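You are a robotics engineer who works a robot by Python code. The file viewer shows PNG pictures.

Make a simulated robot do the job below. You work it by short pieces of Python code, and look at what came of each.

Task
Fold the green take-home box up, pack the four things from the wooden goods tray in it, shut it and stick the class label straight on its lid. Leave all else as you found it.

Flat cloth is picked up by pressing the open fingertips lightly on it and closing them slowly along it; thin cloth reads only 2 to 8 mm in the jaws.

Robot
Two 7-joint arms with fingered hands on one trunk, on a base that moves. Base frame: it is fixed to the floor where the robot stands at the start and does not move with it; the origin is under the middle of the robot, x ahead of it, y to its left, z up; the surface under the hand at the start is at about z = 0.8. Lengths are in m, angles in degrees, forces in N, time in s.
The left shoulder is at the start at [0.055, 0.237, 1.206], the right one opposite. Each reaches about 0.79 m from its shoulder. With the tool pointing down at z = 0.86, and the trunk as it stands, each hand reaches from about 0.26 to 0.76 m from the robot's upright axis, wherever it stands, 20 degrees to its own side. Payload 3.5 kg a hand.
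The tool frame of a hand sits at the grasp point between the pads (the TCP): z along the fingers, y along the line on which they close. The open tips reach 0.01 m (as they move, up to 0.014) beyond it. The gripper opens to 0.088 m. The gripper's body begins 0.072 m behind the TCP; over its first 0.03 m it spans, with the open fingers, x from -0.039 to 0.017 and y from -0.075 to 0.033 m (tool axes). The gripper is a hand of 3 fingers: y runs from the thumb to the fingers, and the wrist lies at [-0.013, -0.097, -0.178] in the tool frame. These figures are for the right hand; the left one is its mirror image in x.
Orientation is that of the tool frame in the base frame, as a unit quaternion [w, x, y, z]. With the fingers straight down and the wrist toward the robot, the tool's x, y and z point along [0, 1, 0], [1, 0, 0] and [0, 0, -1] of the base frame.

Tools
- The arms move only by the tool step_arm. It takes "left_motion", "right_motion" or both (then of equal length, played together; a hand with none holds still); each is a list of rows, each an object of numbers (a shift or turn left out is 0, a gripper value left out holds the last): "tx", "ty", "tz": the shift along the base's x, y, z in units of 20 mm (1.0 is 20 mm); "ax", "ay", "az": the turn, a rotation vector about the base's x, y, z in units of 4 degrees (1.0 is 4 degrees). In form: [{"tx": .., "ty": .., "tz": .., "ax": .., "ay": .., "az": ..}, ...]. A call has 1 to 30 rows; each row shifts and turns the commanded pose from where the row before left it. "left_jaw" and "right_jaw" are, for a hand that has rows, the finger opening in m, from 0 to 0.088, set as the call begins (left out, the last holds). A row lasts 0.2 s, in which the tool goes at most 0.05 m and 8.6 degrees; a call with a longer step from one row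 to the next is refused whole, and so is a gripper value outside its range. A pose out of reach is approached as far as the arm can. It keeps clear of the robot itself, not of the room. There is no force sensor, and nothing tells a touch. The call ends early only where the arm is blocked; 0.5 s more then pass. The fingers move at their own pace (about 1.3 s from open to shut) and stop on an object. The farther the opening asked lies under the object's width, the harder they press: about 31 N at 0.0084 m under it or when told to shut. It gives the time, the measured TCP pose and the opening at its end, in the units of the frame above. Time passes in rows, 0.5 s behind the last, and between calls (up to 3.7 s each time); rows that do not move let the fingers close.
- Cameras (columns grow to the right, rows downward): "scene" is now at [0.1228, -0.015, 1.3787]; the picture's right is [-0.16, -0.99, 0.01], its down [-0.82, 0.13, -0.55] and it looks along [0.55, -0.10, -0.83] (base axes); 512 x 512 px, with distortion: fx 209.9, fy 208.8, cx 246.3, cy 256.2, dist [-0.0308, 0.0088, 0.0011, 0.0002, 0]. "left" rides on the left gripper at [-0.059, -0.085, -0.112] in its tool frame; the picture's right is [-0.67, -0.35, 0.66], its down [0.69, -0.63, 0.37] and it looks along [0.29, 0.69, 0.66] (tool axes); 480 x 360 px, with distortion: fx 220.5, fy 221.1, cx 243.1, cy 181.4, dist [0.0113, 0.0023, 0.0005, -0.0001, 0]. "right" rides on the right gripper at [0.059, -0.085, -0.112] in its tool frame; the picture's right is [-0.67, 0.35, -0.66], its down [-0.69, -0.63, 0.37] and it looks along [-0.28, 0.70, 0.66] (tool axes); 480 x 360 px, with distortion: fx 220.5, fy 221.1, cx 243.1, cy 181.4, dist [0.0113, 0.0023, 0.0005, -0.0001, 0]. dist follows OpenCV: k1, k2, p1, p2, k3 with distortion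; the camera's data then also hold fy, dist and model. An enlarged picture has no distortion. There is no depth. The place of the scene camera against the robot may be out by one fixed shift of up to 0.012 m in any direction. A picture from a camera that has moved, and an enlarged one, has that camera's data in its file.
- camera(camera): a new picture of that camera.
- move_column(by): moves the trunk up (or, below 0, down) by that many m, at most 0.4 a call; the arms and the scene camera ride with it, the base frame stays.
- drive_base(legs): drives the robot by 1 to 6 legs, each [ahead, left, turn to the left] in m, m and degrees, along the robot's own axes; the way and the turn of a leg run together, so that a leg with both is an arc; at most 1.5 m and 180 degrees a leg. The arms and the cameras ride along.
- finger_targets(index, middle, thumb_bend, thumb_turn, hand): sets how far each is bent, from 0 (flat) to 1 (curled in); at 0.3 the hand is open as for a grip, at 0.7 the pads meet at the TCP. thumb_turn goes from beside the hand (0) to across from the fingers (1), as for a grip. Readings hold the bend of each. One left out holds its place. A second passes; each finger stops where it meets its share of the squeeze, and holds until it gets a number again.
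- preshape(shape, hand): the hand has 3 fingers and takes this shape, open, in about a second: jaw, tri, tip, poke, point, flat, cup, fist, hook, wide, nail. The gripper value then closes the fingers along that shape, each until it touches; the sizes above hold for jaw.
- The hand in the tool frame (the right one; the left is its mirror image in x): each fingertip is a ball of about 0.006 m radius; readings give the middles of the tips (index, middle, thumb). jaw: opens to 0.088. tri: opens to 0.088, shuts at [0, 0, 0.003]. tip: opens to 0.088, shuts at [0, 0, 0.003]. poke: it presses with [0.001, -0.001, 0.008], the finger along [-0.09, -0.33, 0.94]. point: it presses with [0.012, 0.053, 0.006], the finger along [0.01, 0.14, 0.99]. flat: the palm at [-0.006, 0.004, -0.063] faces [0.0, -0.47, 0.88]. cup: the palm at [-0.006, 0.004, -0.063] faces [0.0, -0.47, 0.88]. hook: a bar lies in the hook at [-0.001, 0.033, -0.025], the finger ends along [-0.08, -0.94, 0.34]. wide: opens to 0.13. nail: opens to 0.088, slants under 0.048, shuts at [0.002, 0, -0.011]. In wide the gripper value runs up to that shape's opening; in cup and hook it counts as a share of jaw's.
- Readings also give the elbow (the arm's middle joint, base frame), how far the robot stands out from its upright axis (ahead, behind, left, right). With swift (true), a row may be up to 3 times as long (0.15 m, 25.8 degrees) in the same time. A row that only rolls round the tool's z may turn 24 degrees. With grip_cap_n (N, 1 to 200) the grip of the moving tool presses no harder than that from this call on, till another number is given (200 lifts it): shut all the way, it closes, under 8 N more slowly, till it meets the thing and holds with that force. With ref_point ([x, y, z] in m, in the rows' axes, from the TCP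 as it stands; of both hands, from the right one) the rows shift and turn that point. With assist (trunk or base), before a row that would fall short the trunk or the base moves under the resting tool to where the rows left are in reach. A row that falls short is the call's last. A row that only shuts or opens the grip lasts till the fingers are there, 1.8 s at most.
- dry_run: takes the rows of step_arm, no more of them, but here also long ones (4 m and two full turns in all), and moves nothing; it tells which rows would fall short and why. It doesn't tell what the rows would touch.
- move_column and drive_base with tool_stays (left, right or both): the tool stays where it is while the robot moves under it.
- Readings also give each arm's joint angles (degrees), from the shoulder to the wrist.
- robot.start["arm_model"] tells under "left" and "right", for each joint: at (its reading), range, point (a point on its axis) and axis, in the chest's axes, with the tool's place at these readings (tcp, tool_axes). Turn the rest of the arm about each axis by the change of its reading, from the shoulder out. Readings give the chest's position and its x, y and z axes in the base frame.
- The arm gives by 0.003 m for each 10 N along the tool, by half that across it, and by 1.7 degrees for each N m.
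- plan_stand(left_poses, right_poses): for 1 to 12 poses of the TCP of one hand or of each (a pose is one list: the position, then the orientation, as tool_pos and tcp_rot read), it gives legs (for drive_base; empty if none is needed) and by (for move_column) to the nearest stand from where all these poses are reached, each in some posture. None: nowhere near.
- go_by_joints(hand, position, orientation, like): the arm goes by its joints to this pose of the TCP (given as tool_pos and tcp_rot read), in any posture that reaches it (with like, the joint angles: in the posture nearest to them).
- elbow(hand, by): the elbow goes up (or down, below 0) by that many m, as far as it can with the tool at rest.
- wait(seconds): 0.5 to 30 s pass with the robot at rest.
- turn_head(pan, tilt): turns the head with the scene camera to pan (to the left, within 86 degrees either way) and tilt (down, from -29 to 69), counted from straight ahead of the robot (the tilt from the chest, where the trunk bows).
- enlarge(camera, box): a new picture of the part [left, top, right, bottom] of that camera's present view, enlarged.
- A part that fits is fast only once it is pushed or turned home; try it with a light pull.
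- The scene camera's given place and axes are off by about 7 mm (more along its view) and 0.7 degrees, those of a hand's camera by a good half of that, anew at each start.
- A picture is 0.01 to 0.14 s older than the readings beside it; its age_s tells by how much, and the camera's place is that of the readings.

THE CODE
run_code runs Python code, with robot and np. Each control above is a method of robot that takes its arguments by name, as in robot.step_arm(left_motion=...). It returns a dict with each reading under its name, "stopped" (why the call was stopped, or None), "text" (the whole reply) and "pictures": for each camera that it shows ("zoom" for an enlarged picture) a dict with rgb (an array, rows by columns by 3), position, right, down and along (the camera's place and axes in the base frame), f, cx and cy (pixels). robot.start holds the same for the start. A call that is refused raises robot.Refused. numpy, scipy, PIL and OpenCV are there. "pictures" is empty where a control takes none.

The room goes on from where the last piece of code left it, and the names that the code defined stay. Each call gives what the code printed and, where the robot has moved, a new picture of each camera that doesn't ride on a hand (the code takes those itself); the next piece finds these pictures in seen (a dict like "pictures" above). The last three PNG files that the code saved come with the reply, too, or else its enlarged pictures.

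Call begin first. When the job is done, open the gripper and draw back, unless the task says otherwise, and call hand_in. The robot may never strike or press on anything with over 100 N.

Request:
begin()

```text
The code runs in /workdir/runs/start0.
time: 0.0
left_tool_pos: [0.5535, 0.1458, 1.0392]
left_tcp_rot: [0.0, 0.707, 0.707, 0.0]
left_opening: 0.0877
left_shape: jaw
left_bend: [0.3, 0.3, 0.3, 0.97]
left_fingertips: [[-0.0047, 0.049, 0.0016], [0.0084, 0.0498, 0.0018], [0.0, -0.0504, 0.0013]]
left_joint angles: [64.4, 45.4, -41.8, 104.0, 80.4, -111.0, 92.6]
left_elbow: [0.3093, 0.3858, 1.1258]
right_tool_pos: [0.3654, -0.3031, 1.0039]
right_tcp_rot: [-0.001, 0.707, 0.707, -0.001]
right_opening: 0.0875
right_shape: jaw
right_bend: [0.3, 0.3, 0.3, 0.97]
right_fingertips: [[0.0045, 0.049, 0.002], [-0.0092, 0.0502, 0.0035], [0.0002, -0.0501, 0.0011]]
right_joint angles: [10.7, 49.4, 8.1, 143.7, 90.5, -127.7, 82.3]
right_elbow: [0.0972, -0.4684, 1.0051]
trunk travel left (down, up): [-0.275, 0.18]
robot x, y, heading: [-0.0007, -0.001, 0.0]
stands out: [0.618, 0.23, 0.459, 0.547]
chest position: [-0.0004, -0.0008, 1.1987]
chest axes: [[0.996, 0.0, -0.0892], [0.0, 1.0, 0.0005], [0.0892, -0.0005, 0.996]]
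head pan, tilt: [-9.3, 51.3]
at 0 s; pictures: scene
```

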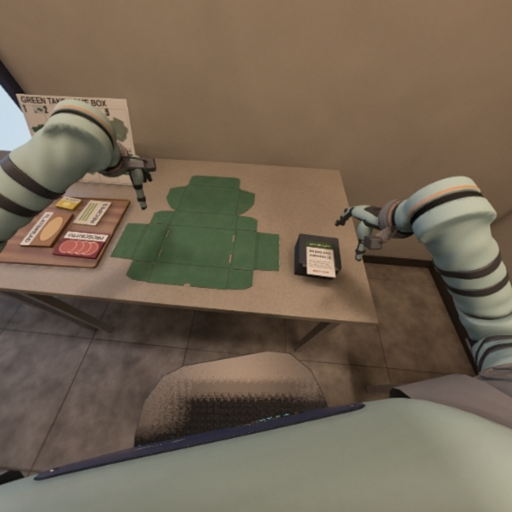

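```python
import numpy as np, cv2
from PIL import Image
print(robot.start.keys())
print(robot.start['arm_model'])
def save(p,n): Image.fromarray(p['rgb']).save(n)
r=robot.enlarge(camera='scene',box=[100,160,300,310]); save(r['pictures']['zoom'],'a.png'); print(r['text']); print({k:v for k,v in r['pictures']['zoom'].items() if k!='rgb'}, r['pictures']['zoom']['rgb'].shape)
r=robot.enlarge(camera='scene',box=[0,80,150,230]); save(r['pictures']['zoom'],'b.png')
r=robot.enlarge(camera='scene',box=[275,215,365,305]); save(r['pictures']['zoom'],'c.png')
```

```text
dict_keys(['stopped', 'text', 'time', 'left_tool_pos', 'left_tcp_rot', 'left_opening', 'left_shape', 'left_bend', 'left_fingertips', 'left_joint angles', 'left_elbow', 'right_tool_pos', 'right_tcp_rot', 'right_opening', 'right_shape', 'right_bend', 'right_fingertips', 'right_joint angles', 'right_elbow', 'trunk travel left (down, up)', 'robot x, y, heading', 'stands out', 'chest position', 'chest axes', 'head pan, tilt', 'pictures', 'arm_model'])
{'left': {'at': [64.41, 45.4, -41.78, 103.98, 80.4, -111.03, 92.63], 'range': [[-66.0, 170.0], [-23.0, 147.0], [-147.0, 147.0], [2.0, 144.0], [-164.0, 164.0], [-164.0, 164.0], [-172.0, 172.0]], 'point': [[0.0371, 0.1736, 0.0009], [0.055, 0.2377, 0.0117], [0.1268, 0.2886, -0.0083], [0.312, 0.3868, -0.0453], [0.3746, 0.3212, -0.014], [0.4515, 0.1591, 0.0607], [0.4884, 0.159, 0.02]], 'axis': [[0.0007, -0.9555, -0.295], [0.4298, -0.2661, 0.8628], [-0.7953, -0.564, 0.2222], [0.0325, -0.4057, -0.9134], [-0.3953, 0.8342, -0.3845], [-0.9768, 0.0397, -0.2105], [-0.6717, 0.0005, 0.7409]], 'slides': [False, False, False, False, False, False, False], 'tcp': [0.5641, 0.1463, -0.1076], 'tool_axes': [[0.0, 1.0, -0.0006], [0.9959, 0.0, 0.0906], [0.0906, -0.0006, -0.9959]]}, 'right': {'at':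 [10.7, 49.39, 8.05, 143.66, 90.48, -127.69, 82.32], 'range': [[-66.0, 170.0], [-23.0, 147.0], [-147.0, 147.0], [2.0, 144.0], [-164.0, 164.0], [-164.0, 164.0], [-172.0, 172.0]], 'point': [[0.037, -0.1724, 0.0011], [0.0407, -0.2397, 0.0015], [0.0551, -0.3079, -0.056], [0.1162, -0.4681, -0.1819], [0.1815, -0.4283, -0.124], [0.267, -0.3143, 0.0082], [0.304, -0.3143, -0.0325]], 'axis': [[-0.0007, -0.9552, 0.296], [-0.9822, -0.0549, -0.1797], [0.1586, -0.7552, -0.636], [-0.2373, -0.6545, 0.7179], [0.4402, 0.5863, 0.6801], [0.9717, -0.1154, 0.206], [0.6718, -0.0003, -0.7408]], 'slides': [False, False, False, False, False, False, False], 'tcp': [0.3796, -0.3017, -0.1601], 'tool_axes': [[-0.0002, 1.0, -0.0006], [0.9959, 0.0002, 0.0907], [0.0907, -0.0006, -0.9959]]}}
2.52 times; it has an f, cx and cy of its own
{'position': array([ 0.1228, -0.015 ,  1.3787]), 'right': array([-0.1616, -0.9868,  0.0139]), 'down': array([-0.8227,  0.1269, -0.5541]), 'along': array([ 0.545 , -0.101 , -0.8323]), 'f': 528.5, 'cx': 375.4, 'cy': 311.3, 'age_s': 0.102} (512, 512, 3)
at 0 s; pictures: a.png, b.png, c.png
```

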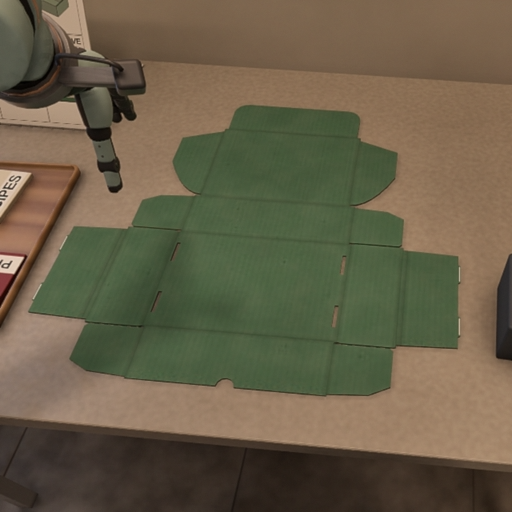

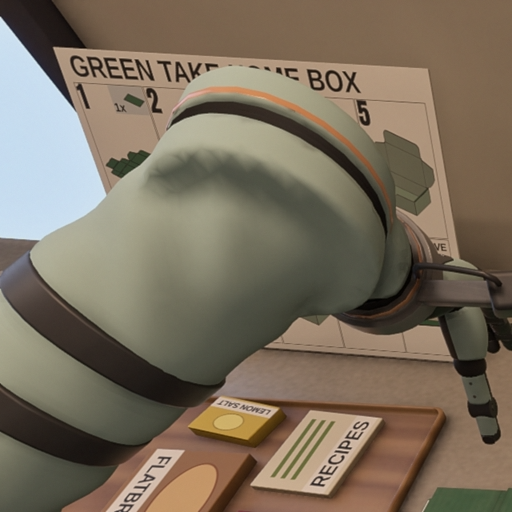

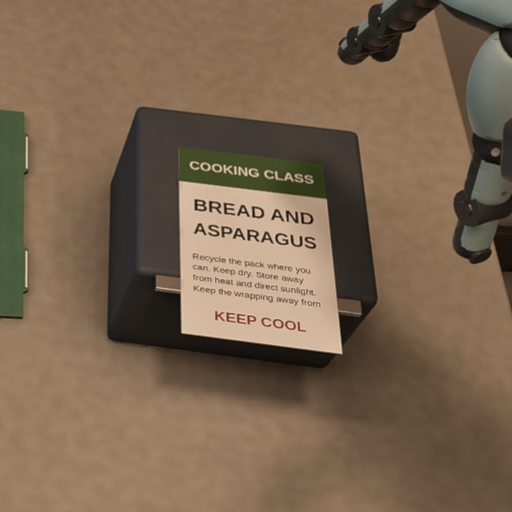

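```python
from scipy.spatial.transform import Rotation as Rot
import time
np.set_printoptions(precision=4,suppress=True,linewidth=160)
S={'last':robot.start}
def upd(r):
    if 'left_tool_pos' in r: S['last']=r
    return r
def q2R(q): return Rot.from_quat([q[1],q[2],q[3],q[0]]).as_matrix()
def R2q(R):
    q=Rot.from_matrix(R).as_quat(); return [float(q[3]),float(q[0]),float(q[1]),float(q[2])]
def pose(h):
    r=S['last']; return np.array(r[h+'_tool_pos']), q2R(r[h+'_tcp_rot'])
for c in ['left','right']:
    r=robot.camera(camera=c); save(r['pictures'][c],c+'.png'); print(r.keys()); print({k:v for k,v in r['pictures'][c].items() if k!='rgb'})
print({k:v for k,v in robot.start['pictures']['scene'].items() if k!='rgb'})
```

```text
dict_keys(['stopped', 'text', 'taken', 'pictures'])
{'position': array([0.4691, 0.0863, 1.1507]), 'right': array([-0.3488, -0.6696, -0.6557]), 'down': array([-0.6294,  0.6858, -0.3656]), 'along': array([ 0.6944,  0.2851, -0.6607]), 'f': 220.5, 'cx': 243.1, 'cy': 181.4, 'fy': 221.1, 'dist': array([ 0.0113,  0.0023,  0.0005, -0.0001,  0.    ]), 'model': 'radial', 'age_s': 0.075}
dict_keys(['stopped', 'text', 'taken', 'pictures'])
{'position': array([ 0.2782, -0.2443,  1.1168]), 'right': array([ 0.349 , -0.6706,  0.6546]), 'down': array([-0.6293, -0.6853, -0.3665]), 'along': array([ 0.6943, -0.2841, -0.6612]), 'f': 220.5, 'cx': 243.1, 'cy': 181.4, 'fy': 221.1, 'dist': array([ 0.0113,  0.0023,  0.0005, -0.0001,  0.    ]), 'model': 'radial', 'age_s': 0.101}
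{'position': array([ 0.1228, -0.015 ,  1.3787]), 'right': array([-0.1616, -0.9868,  0.0139]), 'down': array([-0.8227,  0.1269, -0.5541]), 'along': array([ 0.545 , -0.101 , -0.8323]), 'f': 209.9, 'cx': 246.3, 'cy': 256.2, 'fy': 208.8, 'dist': array([-0.0308,  0.0088,  0.0011,  0.0002,  0.    ]), 'model': 'radial', 'age_s': 0.102}
at 0 s; pictures: left.png, right.png
```

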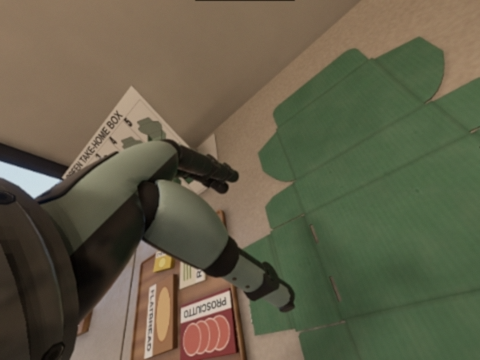

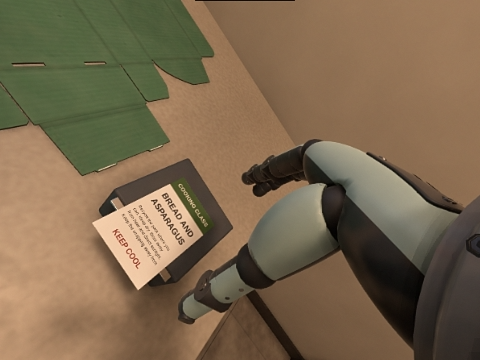

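```python
def rows_between(p0,R0,p1,R1,n):
    dp=(np.array(p1)-np.array(p0))/n
    rv=np.degrees(Rot.from_matrix(R1@R0.T).as_rotvec())/n
    return [dict(tx=dp[0]/.02,ty=dp[1]/.02,tz=dp[2]/.02,ax=rv[0]/4,ay=rv[1]/4,az=rv[2]/4) for _ in range(n)]
def nsteps(p0,R0,p1,R1,v=0.03,w=7.0):
    d=np.linalg.norm(np.array(p1)-np.array(p0)); a=np.degrees(Rot.from_matrix(R1@R0.T).magnitude())
    return max(1,int(np.ceil(max(d/v,a/w)-1e-9)))
def show(r=None):
    r=r or S['last']
    for h in ['left','right']:
        R=q2R(r[h+'_tcp_rot'])
        print(h,np.array(r[h+'_tool_pos']),'z',R[:,2].round(3),'y',R[:,1].round(3),'open',r[h+'_opening'],r[h+'_shape'],'elb',np.array(r[h+'_elbow']),'j',r[h+'_joint angles'])
    print('t',r['time'],'stopped',r['stopped'],'base',r['robot x, y, heading'],'chest',r['chest position'])
def fl(rows): return [{k:float(v) for k,v in r.items()} for r in rows]
def move(h,p=None,R=None,v=0.03,w=7.0,jaw=None,**kw):
    p0,R0=pose(h)
    p=p0 if p is None else np.array(p,float); R=R0 if R is None else R
    n=nsteps(p0,R0,p,R,v,w)
    rows=fl(rows_between(p0,R0,p,R,n))
    for i in range(0,n,30):
        a={h+'_motion':rows[i:i+30]}
        if jaw is not None: a[h+'_jaw']=jaw
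        r=upd(robot.step_arm(**a,**kw))
        if r['stopped']: print('STOPPED',r['stopped']); break
    return r
r=move('left',[0.33,0.40,1.04]); print(r['text']); print(r['pictures'].keys())
r=robot.enlarge(camera='scene',box=[10,80,150,200]); save(r['pictures']['zoom'],'b.png')
```

```text
time: 3.0
left_tool_pos: [0.3295, 0.4003, 1.0414]
left_tcp_rot: [0.0, 0.707, 0.707, 0.0]
left_opening: 0.0877
left_shape: jaw
left_bend: [0.3, 0.3, 0.3, 0.97]
left_fingertips: [[-0.0047, 0.049, 0.0016], [0.0084, 0.0498, 0.0018], [0.0, -0.0504, 0.0013]]
left_joint angles: [-24.2, 74.4, 39.3, 137.3, 96.3, -88.2, 57.7]
left_elbow: [-0.0182, 0.533, 1.1417]
right_tool_pos: [0.3657, -0.3011, 1.0037]
right_tcp_rot: [-0.001, 0.707, 0.707, -0.001]
right_opening: 0.0876
right_shape: jaw
right_bend: [0.3, 0.3, 0.3, 0.97]
right_fingertips: [[0.0045, 0.049, 0.002], [-0.0092, 0.0502, 0.0035], [0.0002, -0.0501, 0.0011]]
right_joint angles: [11.0, 49.3, 8.0, 143.4, 90.7, -127.9, 82.3]
right_elbow: [0.1009, -0.4673, 1.0066]
left joints allow a turn about the tool's z of: [100.0, -90.0]
trunk travel left (down, up): [-0.275, 0.18]
robot x, y, heading: [-0.0007, -0.001, 0.0]
stands out: [0.429, 0.23, 0.603, 0.546]
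chest position: [-0.0025, -0.0004, 1.198]
chest axes: [[0.9961, 0.0001, -0.0886], [-0.0001, 1.0, -0.0002], [0.0886, 0.0002, 0.9961]]
head pan, tilt: [-9.3, 51.3]
dict_keys([])
at 3 s; pictures: scene, b.png
```

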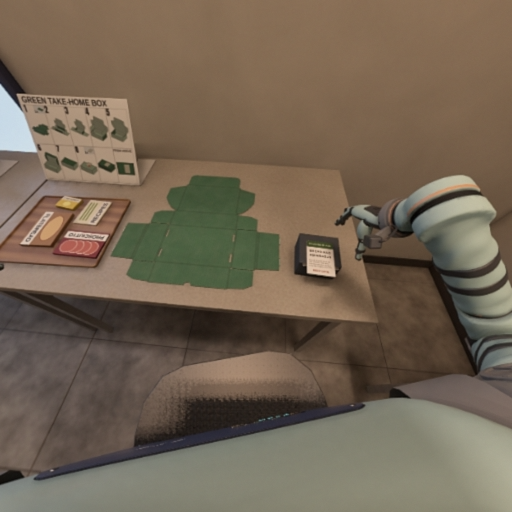

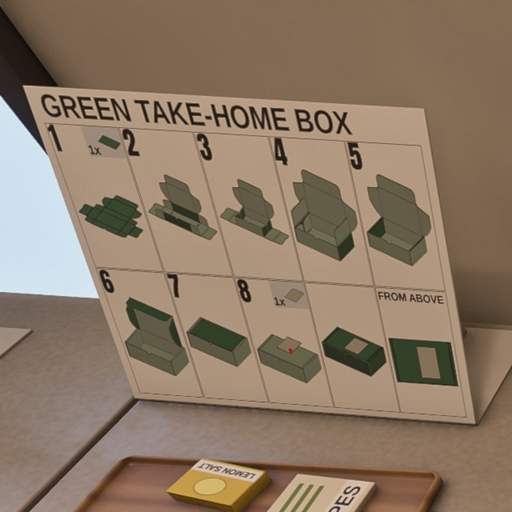

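```python
r=robot.turn_head(pan=25,tilt=35); upd(r); print(r['head pan, tilt'])
r=robot.camera(camera='scene'); save(r['pictures']['scene'],'s.png')
```

```text
[25.0, 34.9]
at 4 s; pictures: scene, s.png
```

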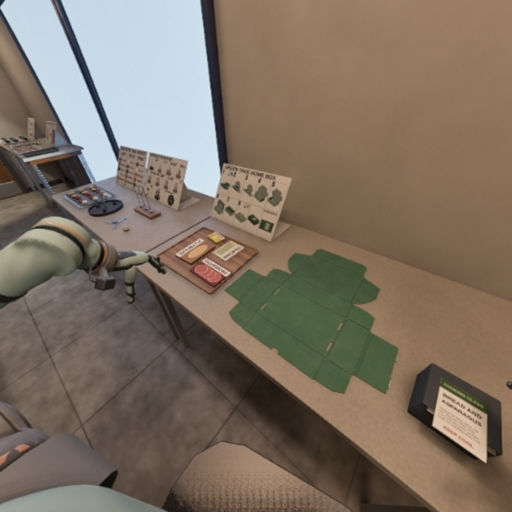

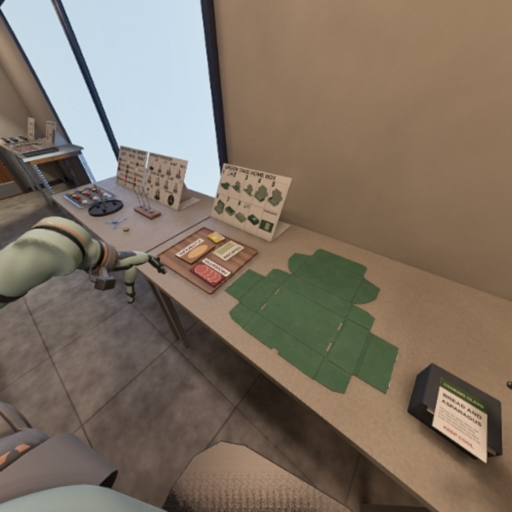

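```python
r=robot.enlarge(camera='scene',box=[208,160,294,246]); save(r['pictures']['zoom'],'a.png'); Z1=r['pictures']['zoom']
r=robot.enlarge(camera='scene',box=[155,205,265,315]); save(r['pictures']['zoom'],'b.png'); Z2=r['pictures']['zoom']
print({k:v for k,v in Z1.items() if k!='rgb'})
print({k:v for k,v in Z2.items() if k!='rgb'})
```

```text
{'position': array([0.1312, 0.0447, 1.4052]), 'right': array([ 0.4208, -0.9064, -0.037 ]), 'down': array([-0.5895, -0.2422, -0.7706]), 'along': array([ 0.6895,  0.3461, -0.6362]), 'f': 1230.1, 'cx': 228.2, 'cy': 571.8, 'age_s': 0.098}
{'position': array([0.1312, 0.0447, 1.4052]), 'right': array([ 0.4208, -0.9064, -0.037 ]), 'down': array([-0.5895, -0.2422, -0.7706]), 'along': array([ 0.6895,  0.3461, -0.6362]), 'f': 964.5, 'cx': 424.3, 'cy': 238.7, 'age_s': 0.098}
at 4 s; pictures: a.png, b.png
```

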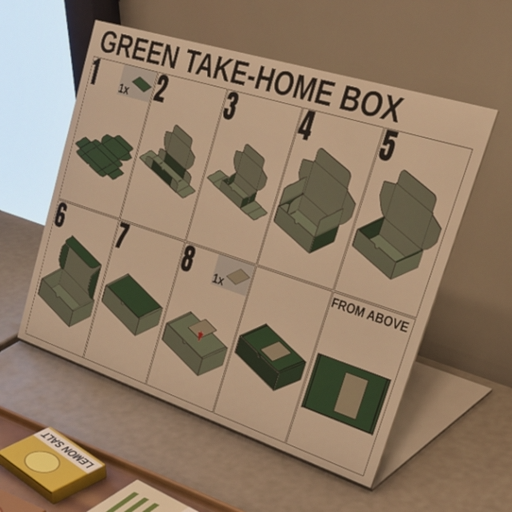

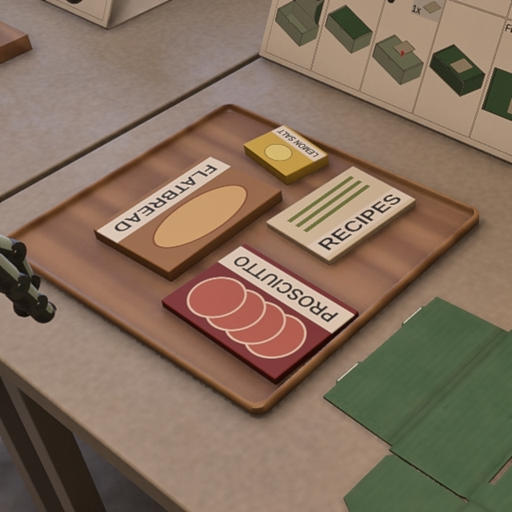

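```python
def camK(c):
    return np.array([[c['f'],0,c['cx']],[0,c.get('fy',c['f']),c['cy']],[0,0,1.]]), np.array(c.get('dist',np.zeros(5)),float)
def camR(c): return np.array([c['right'],c['down'],c['along']],float)
def ray(c,u,v):
    K,D=camK(c); x=cv2.undistortPoints(np.array([[[u,v]]],float),K,D)[0,0]
    d=camR(c).T@np.array([x[0],x[1],1.]); return np.array(c['position'],float), d/np.linalg.norm(d)
def onz(c,u,v,z):
    o,d=ray(c,u,v); return o+d*(z-o[2])/d[2]
def proj(c,P):
    P=np.atleast_2d(np.array(P,float)); K,D=camK(c)
    X=(P-np.array(c['position']))@camR(c).T
    x=X[:,0]/X[:,2]; y=X[:,1]/X[:,2]; r2=x*x+y*y
    k=1+D[0]*r2+D[1]*r2*r2+D[4]*r2**3
    xd=x*k+2*D[2]*x*y+D[3]*(r2+2*x*x); yd=y*k+D[2]*(r2+2*y*y)+2*D[3]*x*y
    uv=np.stack([K[0,0]*xd+K[0,2],K[1,1]*yd+K[1,2]],1); uv[X[:,2]<=0.01]=-1e4
    return uv
def tri(obs):
    A=np.zeros((3,3)); b=np.zeros(3)
    for c,u,v in obs:
        o,d=ray(c,u,v); M=np.eye(3)-np.outer(d,d); A+=M; b+=M@o
    P=np.linalg.solve(A,b)
    res=[np.linalg.norm(np.cross(P-ray(c,u,v)[0],ray(c,u,v)[1])) for c,u,v in obs]
    return P,np.array(res)
def ortho(c,z,x0,x1,y0,y1,res=0.001,grid=0.05):
    xs=np.arange(x1,x0,-res); ys=np.arange(y1,y0,-res)
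    Y,X=np.meshgrid(ys,xs); P=np.stack([X.ravel(),Y.ravel(),np.full(X.size,z)],1)
    uv=proj(c,P).astype(np.float32)
    im=cv2.remap(c['rgb'],uv[:,0].reshape(X.shape),uv[:,1].reshape(X.shape),cv2.INTER_CUBIC)
    im=np.ascontiguousarray(im)
    if grid:
        ov=im.copy()
        for x in np.arange(np.ceil(x0/grid)*grid,x1,grid):
            i=int(round((x1-x)/res)); cv2.line(ov,(0,i),(im.shape[1],i),(255,255,255),1); cv2.putText(im,'%.2f'%x,(2,i-2),0,0.4,(255,255,0),1)
        for y in np.arange(np.ceil(y0/grid)*grid,y1,grid):
            j=int(round((y1-y)/res)); cv2.line(ov,(j,0),(j,im.shape[0]),(255,255,255),1); cv2.putText(im,'%.2f'%y,(j+2,12),0,0.4,(255,255,0),1)
        im=cv2.addWeighted(im,0.8,ov,0.2,0)
    return im
def sv(im,n): Image.fromarray(im).save(n)
def cam(c): return robot.camera(camera=c)['pictures'][c]
def zoom(c,box): return robot.enlarge(camera=c,box=[int(b) for b in box])['pictures']['zoom']
upd(robot.turn_head(pan=8,tilt=50))
c=cam('scene')
print(proj(c,[[0.45,0.15,0.8]]))
Z3=zoom('scene',[130,130,370,370]); save(Z3,'a.png')
sv(ortho(c,0.8,0.25,0.85,-0.4,0.65),'b.png')
```

```text
[[220.478  272.6779]]
at 6 s; pictures: scene, a.png, b.png
```

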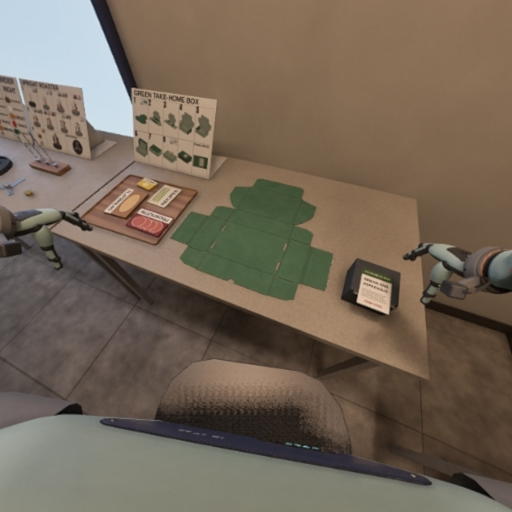

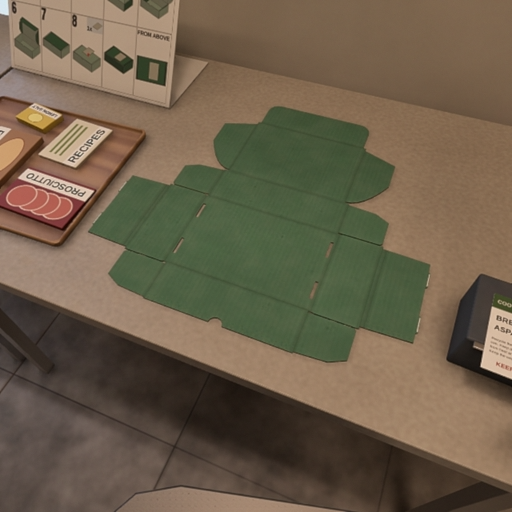

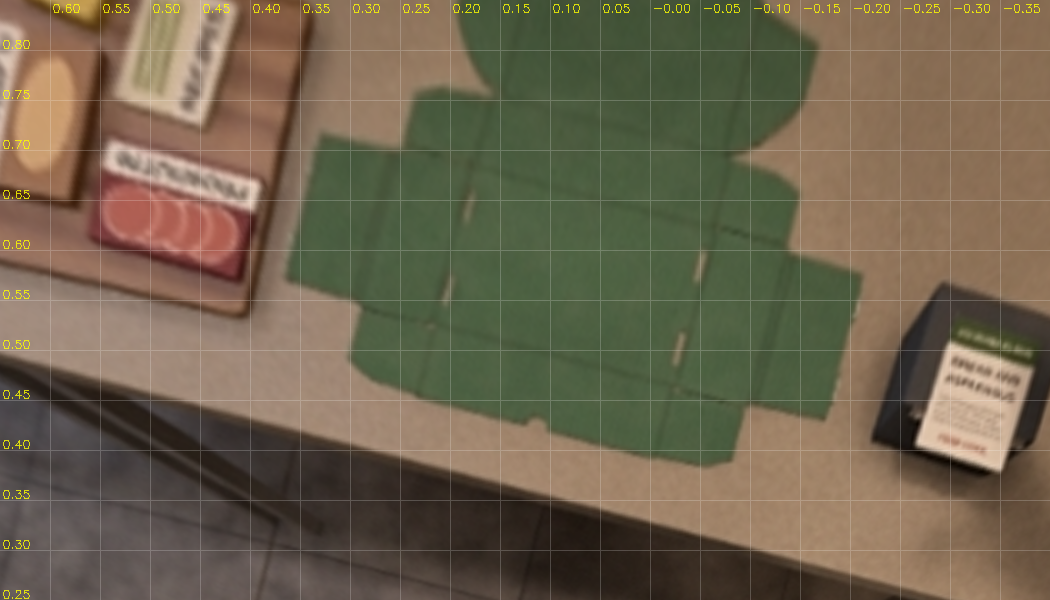

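```python
Zr=zoom('right',[0,0,240,180]); save(Zr,'a.png'); print({k:v for k,v in Zr.items() if k!='rgb'},Zr['rgb'].shape)
Z4=zoom('scene',[250,200,350,300]); save(Z4,'b.png')
```

```text
{'position': array([ 0.2787, -0.2437,  1.1168]), 'right': array([ 0.3486, -0.6701,  0.6554]), 'down': array([-0.6306, -0.685 , -0.365 ]), 'along': array([ 0.6935, -0.2859, -0.6613]), 'f': 443.7, 'cx': 483.5, 'cy': 361.0, 'age_s': 0.101} (358, 480, 3)
at 6 s; pictures: a.png, b.png
```

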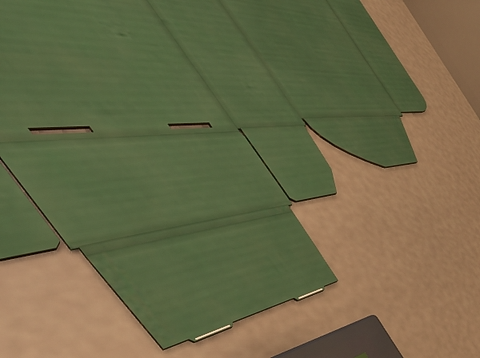

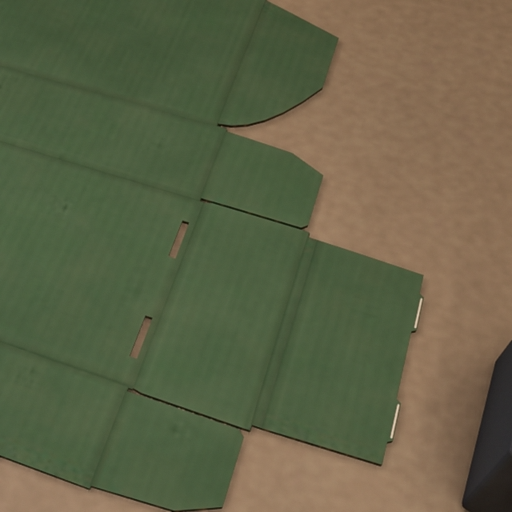

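```python
prs=[((163,348),(381,463)),((337,281),(423,275)),((416,162),(338,38)),((335,193),(322,176)),((239,128),(201,199))]
for a,b in prs:
    print(tri([(Zr,*a),(Z4,*b)]))
```

```text
(array([ 0.4208, -0.1786,  0.7963]), array([0.0103, 0.0103]))
(array([ 0.5803, -0.2198,  0.7774]), array([0.0095, 0.0095]))
(array([ 0.8263, -0.1742,  0.7712]), array([0.0078, 0.0078]))
(array([ 0.6635, -0.1538,  0.778 ]), array([0.0087, 0.0087]))
(array([ 0.6226, -0.0655,  0.7859]), array([0.0088, 0.0088]))
at 6 s; pictures: none, as the robot has not moved
```

```python
r=upd(robot.drive_base(legs=[[0,0,-14.5],[0,0.22,0]])); show()
upd(robot.turn_head(pan=0,tilt=50))
```

```text
left [0.4753 0.5221 1.0388] z [-0.002 -0.001 -1.   ] y [ 0.968 -0.251 -0.001] open 0.0877 jaw elb [0.1722 0.7363 1.1423] j [-24.1, 74.3, 39.2, 137.2, 96.2, -88.2, 57.6]
right [ 0.3328 -0.1681  1.0041] z [-0.002 -0.001 -1.   ] y [ 0.968 -0.251 -0.001] open 0.0876 jaw elb [ 0.0342 -0.2641  1.0047] j [11.0, 49.3, 8.0, 143.4, 90.7, -127.9, 82.4]
t 8.7 stopped None base [0.0547, 0.2143, -14.4] chest [0.0541, 0.2179, 1.1994]
at 10 s; pictures: scene
```

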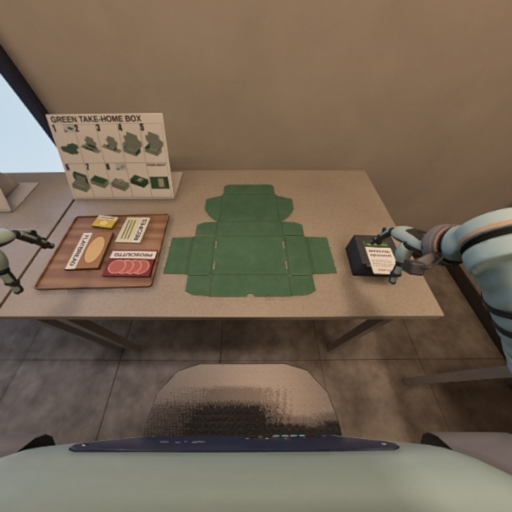

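```python
WO=np.array([0.0547,0.2143,0.]); WR=Rot.from_euler('z',-14.4,degrees=True).as_matrix()
def toW(p): return WR.T@(np.array(p,float)-WO)
def toB(p): return WR@np.array(p,float)+WO
def pose(h,r=None):
    r=r or S['last']; return toW(r[h+'_tool_pos']), WR.T@q2R(r[h+'_tcp_rot'])
def Rx(a): return Rot.from_euler('x',a,degrees=True).as_matrix()
def Ry(a): return Rot.from_euler('y',a,degrees=True).as_matrix()
def Rz(a): return Rot.from_euler('z',a,degrees=True).as_matrix()
DOWN=np.array([[0,1,0],[1,0,0],[0,0,-1.]]).T
def rows_between(p0,R0,p1,R1,n):
    dp=WR@(np.array(p1)-np.array(p0))/n
    rv=WR@np.degrees(Rot.from_matrix(R1@R0.T).as_rotvec())/n
    return fl([dict(tx=dp[0]/.02,ty=dp[1]/.02,tz=dp[2]/.02,ax=rv[0]/4,ay=rv[1]/4,az=rv[2]/4) for _ in range(n)])
def show(r=None,hs=('left','right')):
    r=r or S['last']
    for h in hs:
        p,R=pose(h,r)
        print(h,p,'z',R[:,2].round(3),'y',R[:,1].round(3),'open',r[h+'_opening'],r[h+'_shape'],'elb',toW(r[h+'_elbow']).round(3),'j',r[h+'_joint angles'])
    print('t',r['time'],'stopped',r['stopped'],'chest',toW(r['chest position']))
CAL={}
def camW(c,name):
    c=dict(c); c['position']=toW(c['position'])
    for k in ['right','down','along']: c[k]=WR.T@np.array(c[k],float)
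    U,_,Vt=np.linalg.svd(camR(c)); R=U@Vt
    c['name']=name; c['pos0']=c['position'].copy(); c['R0']=R.copy()
    return applycal(c)
def applycal(c,cal=None):
    x=(cal or CAL).get(c['name'],np.zeros(9)); c=dict(c)
    R=Rot.from_rotvec(x[3:6]).as_matrix()@c['R0']
    c['position']=c['pos0']+c['R0'].T@x[:3]+(x[6:9] if len(x)>6 else 0)
    c['right'],c['down'],c['along']=R
    return c
def cam(c): return camW(robot.camera(camera=c)['pictures'][c],c)
def zoom(c,box): return camW(robot.enlarge(camera=c,box=[int(b) for b in box])['pictures']['zoom'],c)
def hires(name,k=2,box=None):
    W,H=(512,512) if name=='scene' else (480,360)
    l,t,r_,b=box or (0,0,W,H)
    tiles=[]
    for i in range(k):
        for j in range(k):
            m=4
            bx=[max(0,l+(r_-l)*j/k-m),max(0,t+(b-t)*i/k-m),min(W,l+(r_-l)*(j+1)/k+m),min(H,t+(b-t)*(i+1)/k+m)]
            tiles.append(zoom(name,bx))
    F=np.mean([z['f'] for z in tiles])
    xs=[];ys=[]
    for z in tiles:
        h,w=z['rgb'].shape[:2]; xs+=[(0-z['cx'])/z['f'],(w-1-z['cx'])/z['f']]; ys+=[(0-z['cy'])/z['f'],(h-1-z['cy'])/z['f']]
    cx=-min(xs)*F; cy=-min(ys)*F; w=int((max(xs)-min(xs))*F)+1; h=int((max(ys)-min(ys))*F)+1
    out=np.zeros((h,w,3),np.uint8)
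    for z in tiles:
        s=F/z['f']; M=np.array([[s,0,cx-s*z['cx']],[0,s,cy-s*z['cy']]])
        im=cv2.warpAffine(z['rgb'],M,(w,h),flags=cv2.INTER_CUBIC,borderMode=cv2.BORDER_REPLICATE)
        mk=cv2.warpAffine(np.ones(z['rgb'].shape[:2],np.uint8),M,(w,h),flags=cv2.INTER_NEAREST)>0
        out[mk]=im[mk]
    c=dict(tiles[0]); c.update(rgb=out,f=F,cx=cx,cy=cy); return c
def dry(h,p,R,p0=None,R0=None):
    if p0 is None: p0,R0=pose(h)
    r=robot.dry_run(**{h+'_motion':rows_between(p0,R0,p,R,min(30,nsteps(p0,R0,p,R)))}); return r['text']
show()
t0=time.time(); H0=hires('scene',3,(20,100,440,330)); print(time.time()-t0,H0['rgb'].shape,H0['f']); save(H0,'a.png')
print(dry('left',[0.55,0.25,1.0],DOWN))
```

```text
left [0.3316 0.4001 1.0406] z [-0.002  0.001 -1.   ] y [ 1.    -0.002 -0.002] open 0.0877 jaw elb [-0.016  0.535  1.142] j [-24.1, 74.3, 39.2, 137.2, 96.2, -88.2, 57.7]
right [ 0.364  -0.3023  1.0037] z [-0.003 -0.    -1.   ] y [ 1.    -0.002 -0.003] open 0.0876 jaw elb [ 0.099 -0.468  1.005] j [11.0, 49.3, 8.0, 143.4, 90.7, -127.9, 82.3]
t 9.8 stopped None chest [-0.0032  0.0008  1.1992]
8.854089975357056 (1048, 1482, 3) 706.1888888888888
every row is in reach
left fingertips at the last pose, as now bent (base frame): [[0.696, 0.303, 0.999], [0.7, 0.316, 0.998], [0.601, 0.333, 1.0]]
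at 10 s; pictures: scene, a.png
```

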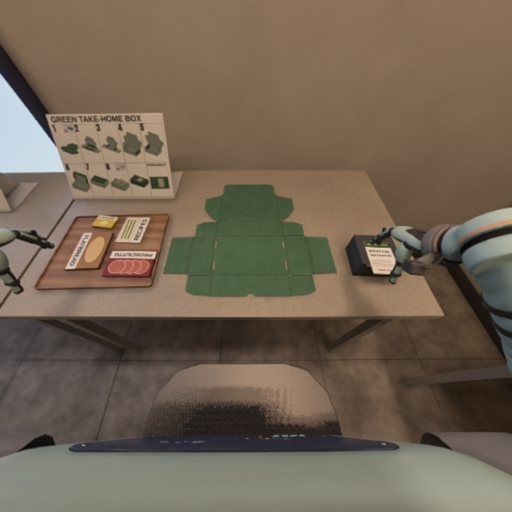

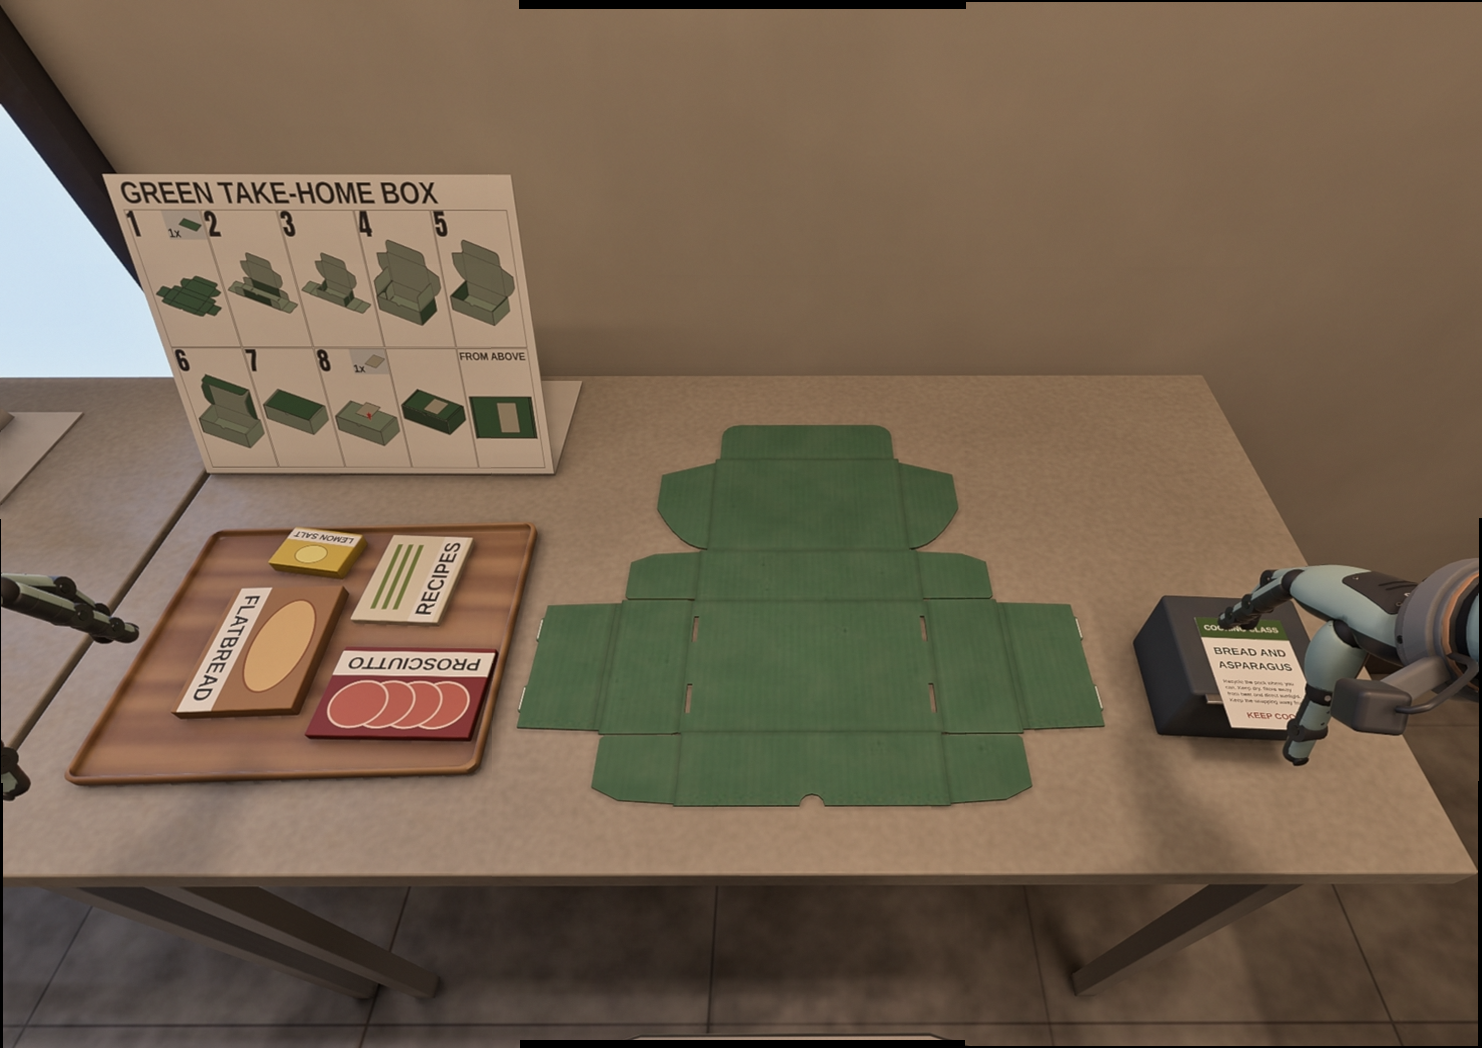

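```python
VIEWS=[H0]
R=Rz(10)@Ry(-20)@DOWN
print(dry('left',[0.64,0.25,1.02],R))
r=move('left',[0.64,0.25,1.02],R); show()
c=hires('left',3); VIEWS.append(c); save(c,'a.png')
```

```text
every row is in reach
left fingertips at the last pose, as now bent (base frame): [[0.783, 0.289, 1.036], [0.785, 0.303, 1.036], [0.69, 0.302, 1.003]]
left [0.6399 0.251  1.0209] z [ 0.337  0.057 -0.94 ] y [0.925 0.166 0.342] open 0.0877 jaw elb [0.272 0.412 1.083] j [51.6, 47.2, -33.2, 96.7, 45.1, -86.3, 79.6]
right [ 0.3657 -0.3036  1.004 ] z [-0.     0.003 -1.   ] y [ 1.    -0.002 -0.   ] open 0.0876 jaw elb [ 0.099 -0.47   1.006] j [10.9, 49.6, 8.3, 143.7, 91.1, -128.0, 82.7]
t 13.3 stopped None chest [-0.      0.0002  1.1982]
at 13 s; pictures: scene, a.png
```

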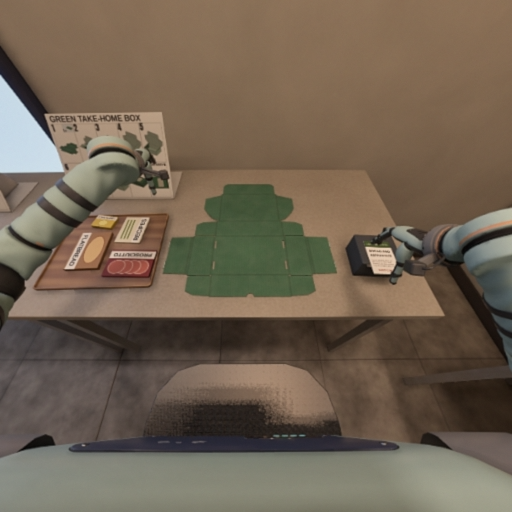

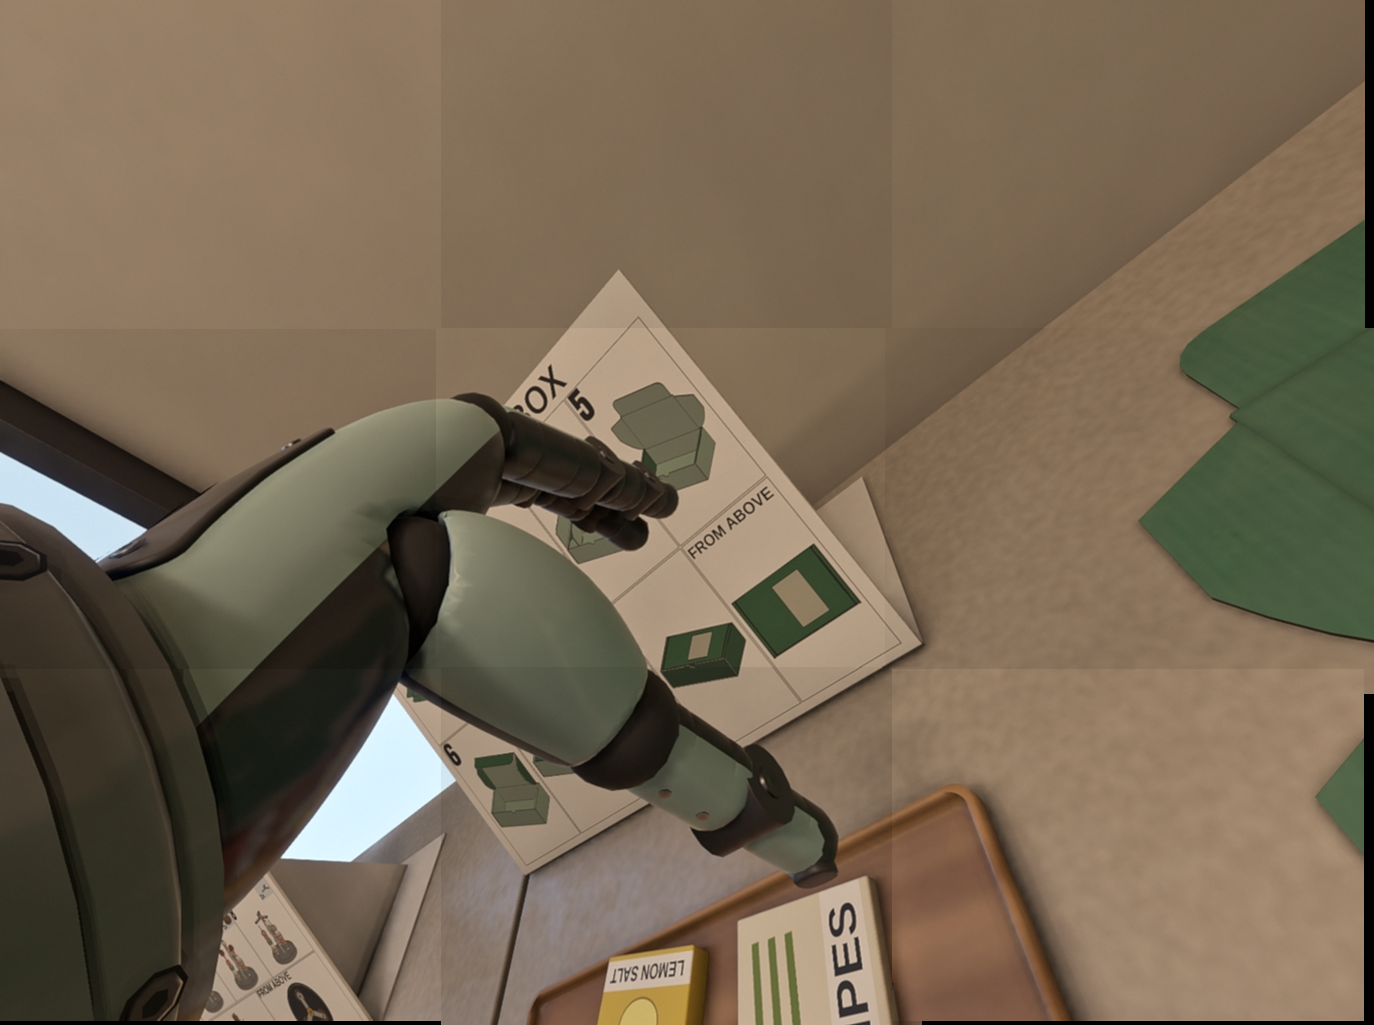

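```python
R=Rz(-10)@Ry(-20)@DOWN
print(dry('left',[0.62,0.56,1.02],R))
r=move('left',[0.62,0.56,1.02],R); show()
c=hires('left',3); VIEWS.append(c); save(c,'a.png')
```

```text
every row is in reach
left fingertips at the last pose, as now bent (base frame): [[0.834, 0.579, 1.035], [0.841, 0.591, 1.035], [0.751, 0.622, 1.002]]
left [0.6181 0.56   1.0193] z [ 0.338 -0.062 -0.939] y [ 0.924 -0.168  0.344] open 0.0877 jaw elb [0.202 0.492 1.134] j [43.3, 67.9, -17.3, 51.8, 112.0, -54.5, -23.7]
right [ 0.3661 -0.3028  1.0037] z [-0.002  0.001 -1.   ] y [ 1.    -0.002 -0.002] open 0.0876 jaw elb [ 0.1   -0.468  1.007] j [10.7, 49.1, 8.1, 143.5, 90.5, -127.9, 82.2]
t 16.5 stopped None chest [-0.0017  0.0028  1.1998]
at 17 s; pictures: scene, a.png
```

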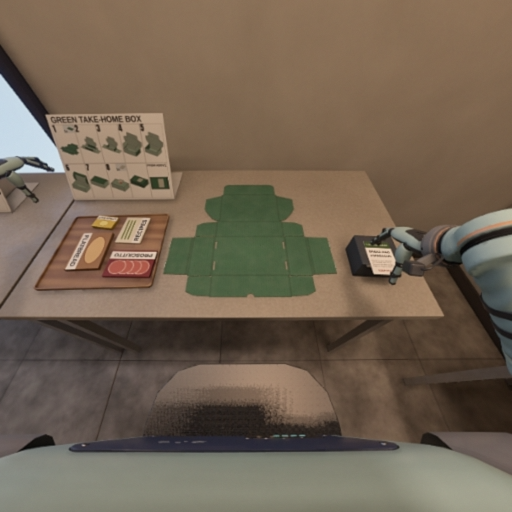

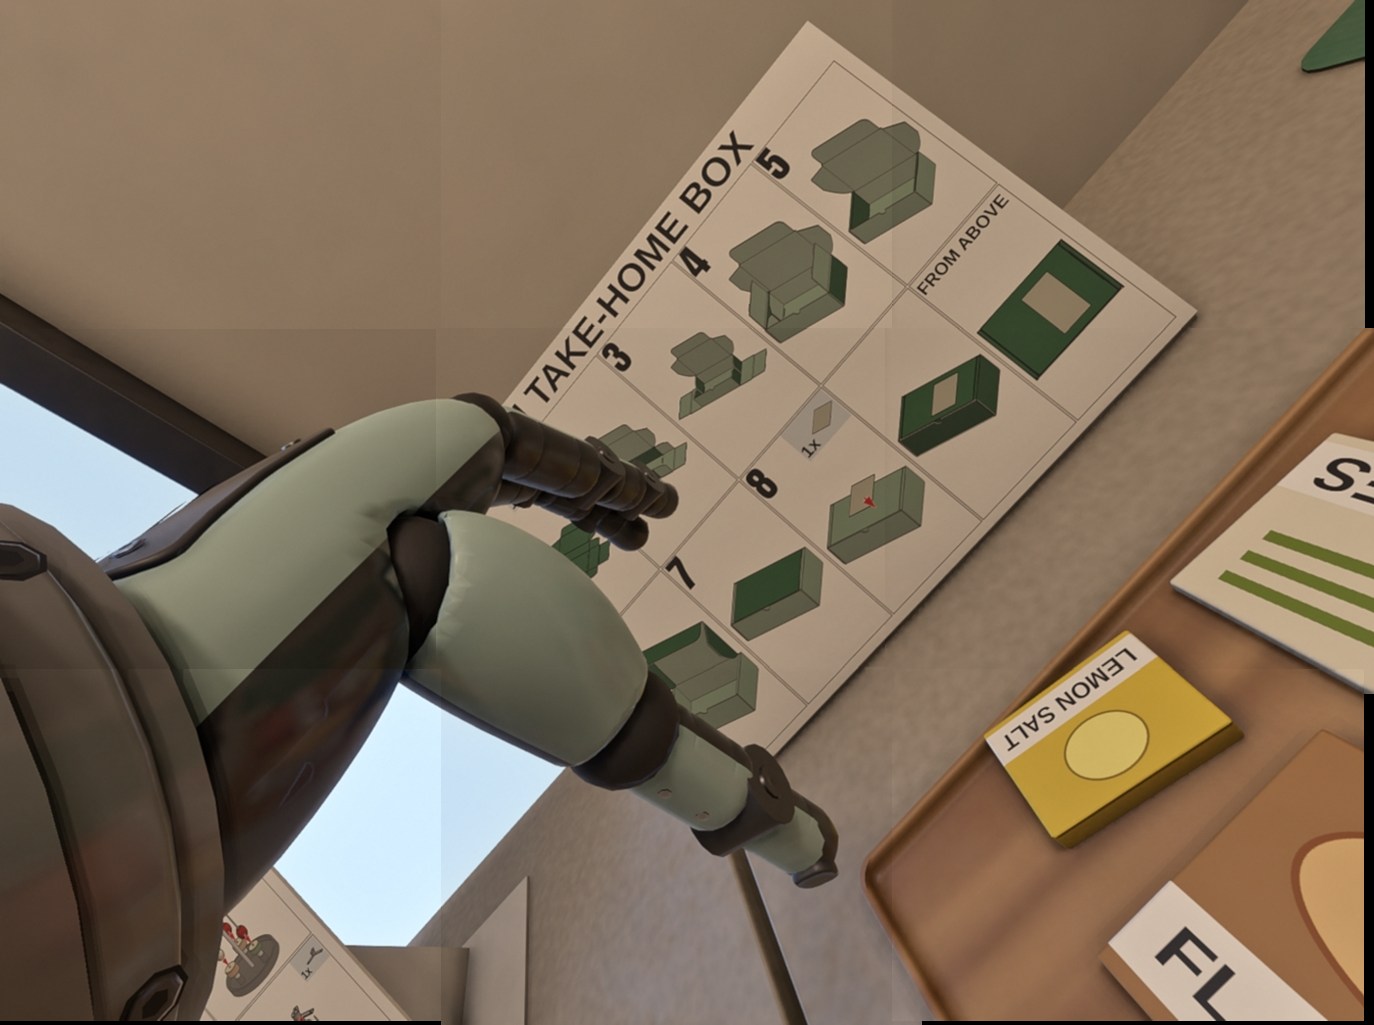

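```python
def upright(c):
    # rotate image so that world up is picture up
    u=camR(c)@np.array([0,0,1.]); ang=np.degrees(np.arctan2(u[0],-u[1]))
    return np.array(Image.fromarray(c['rgb']).rotate(ang,Image.BICUBIC,expand=True))
c=hires('left',3,(205,25,405,255)); im=upright(c); sv(im,'a.png'); print(im.shape)
```

```text
(1445, 1436, 3)
at 17 s; pictures: a.png
```

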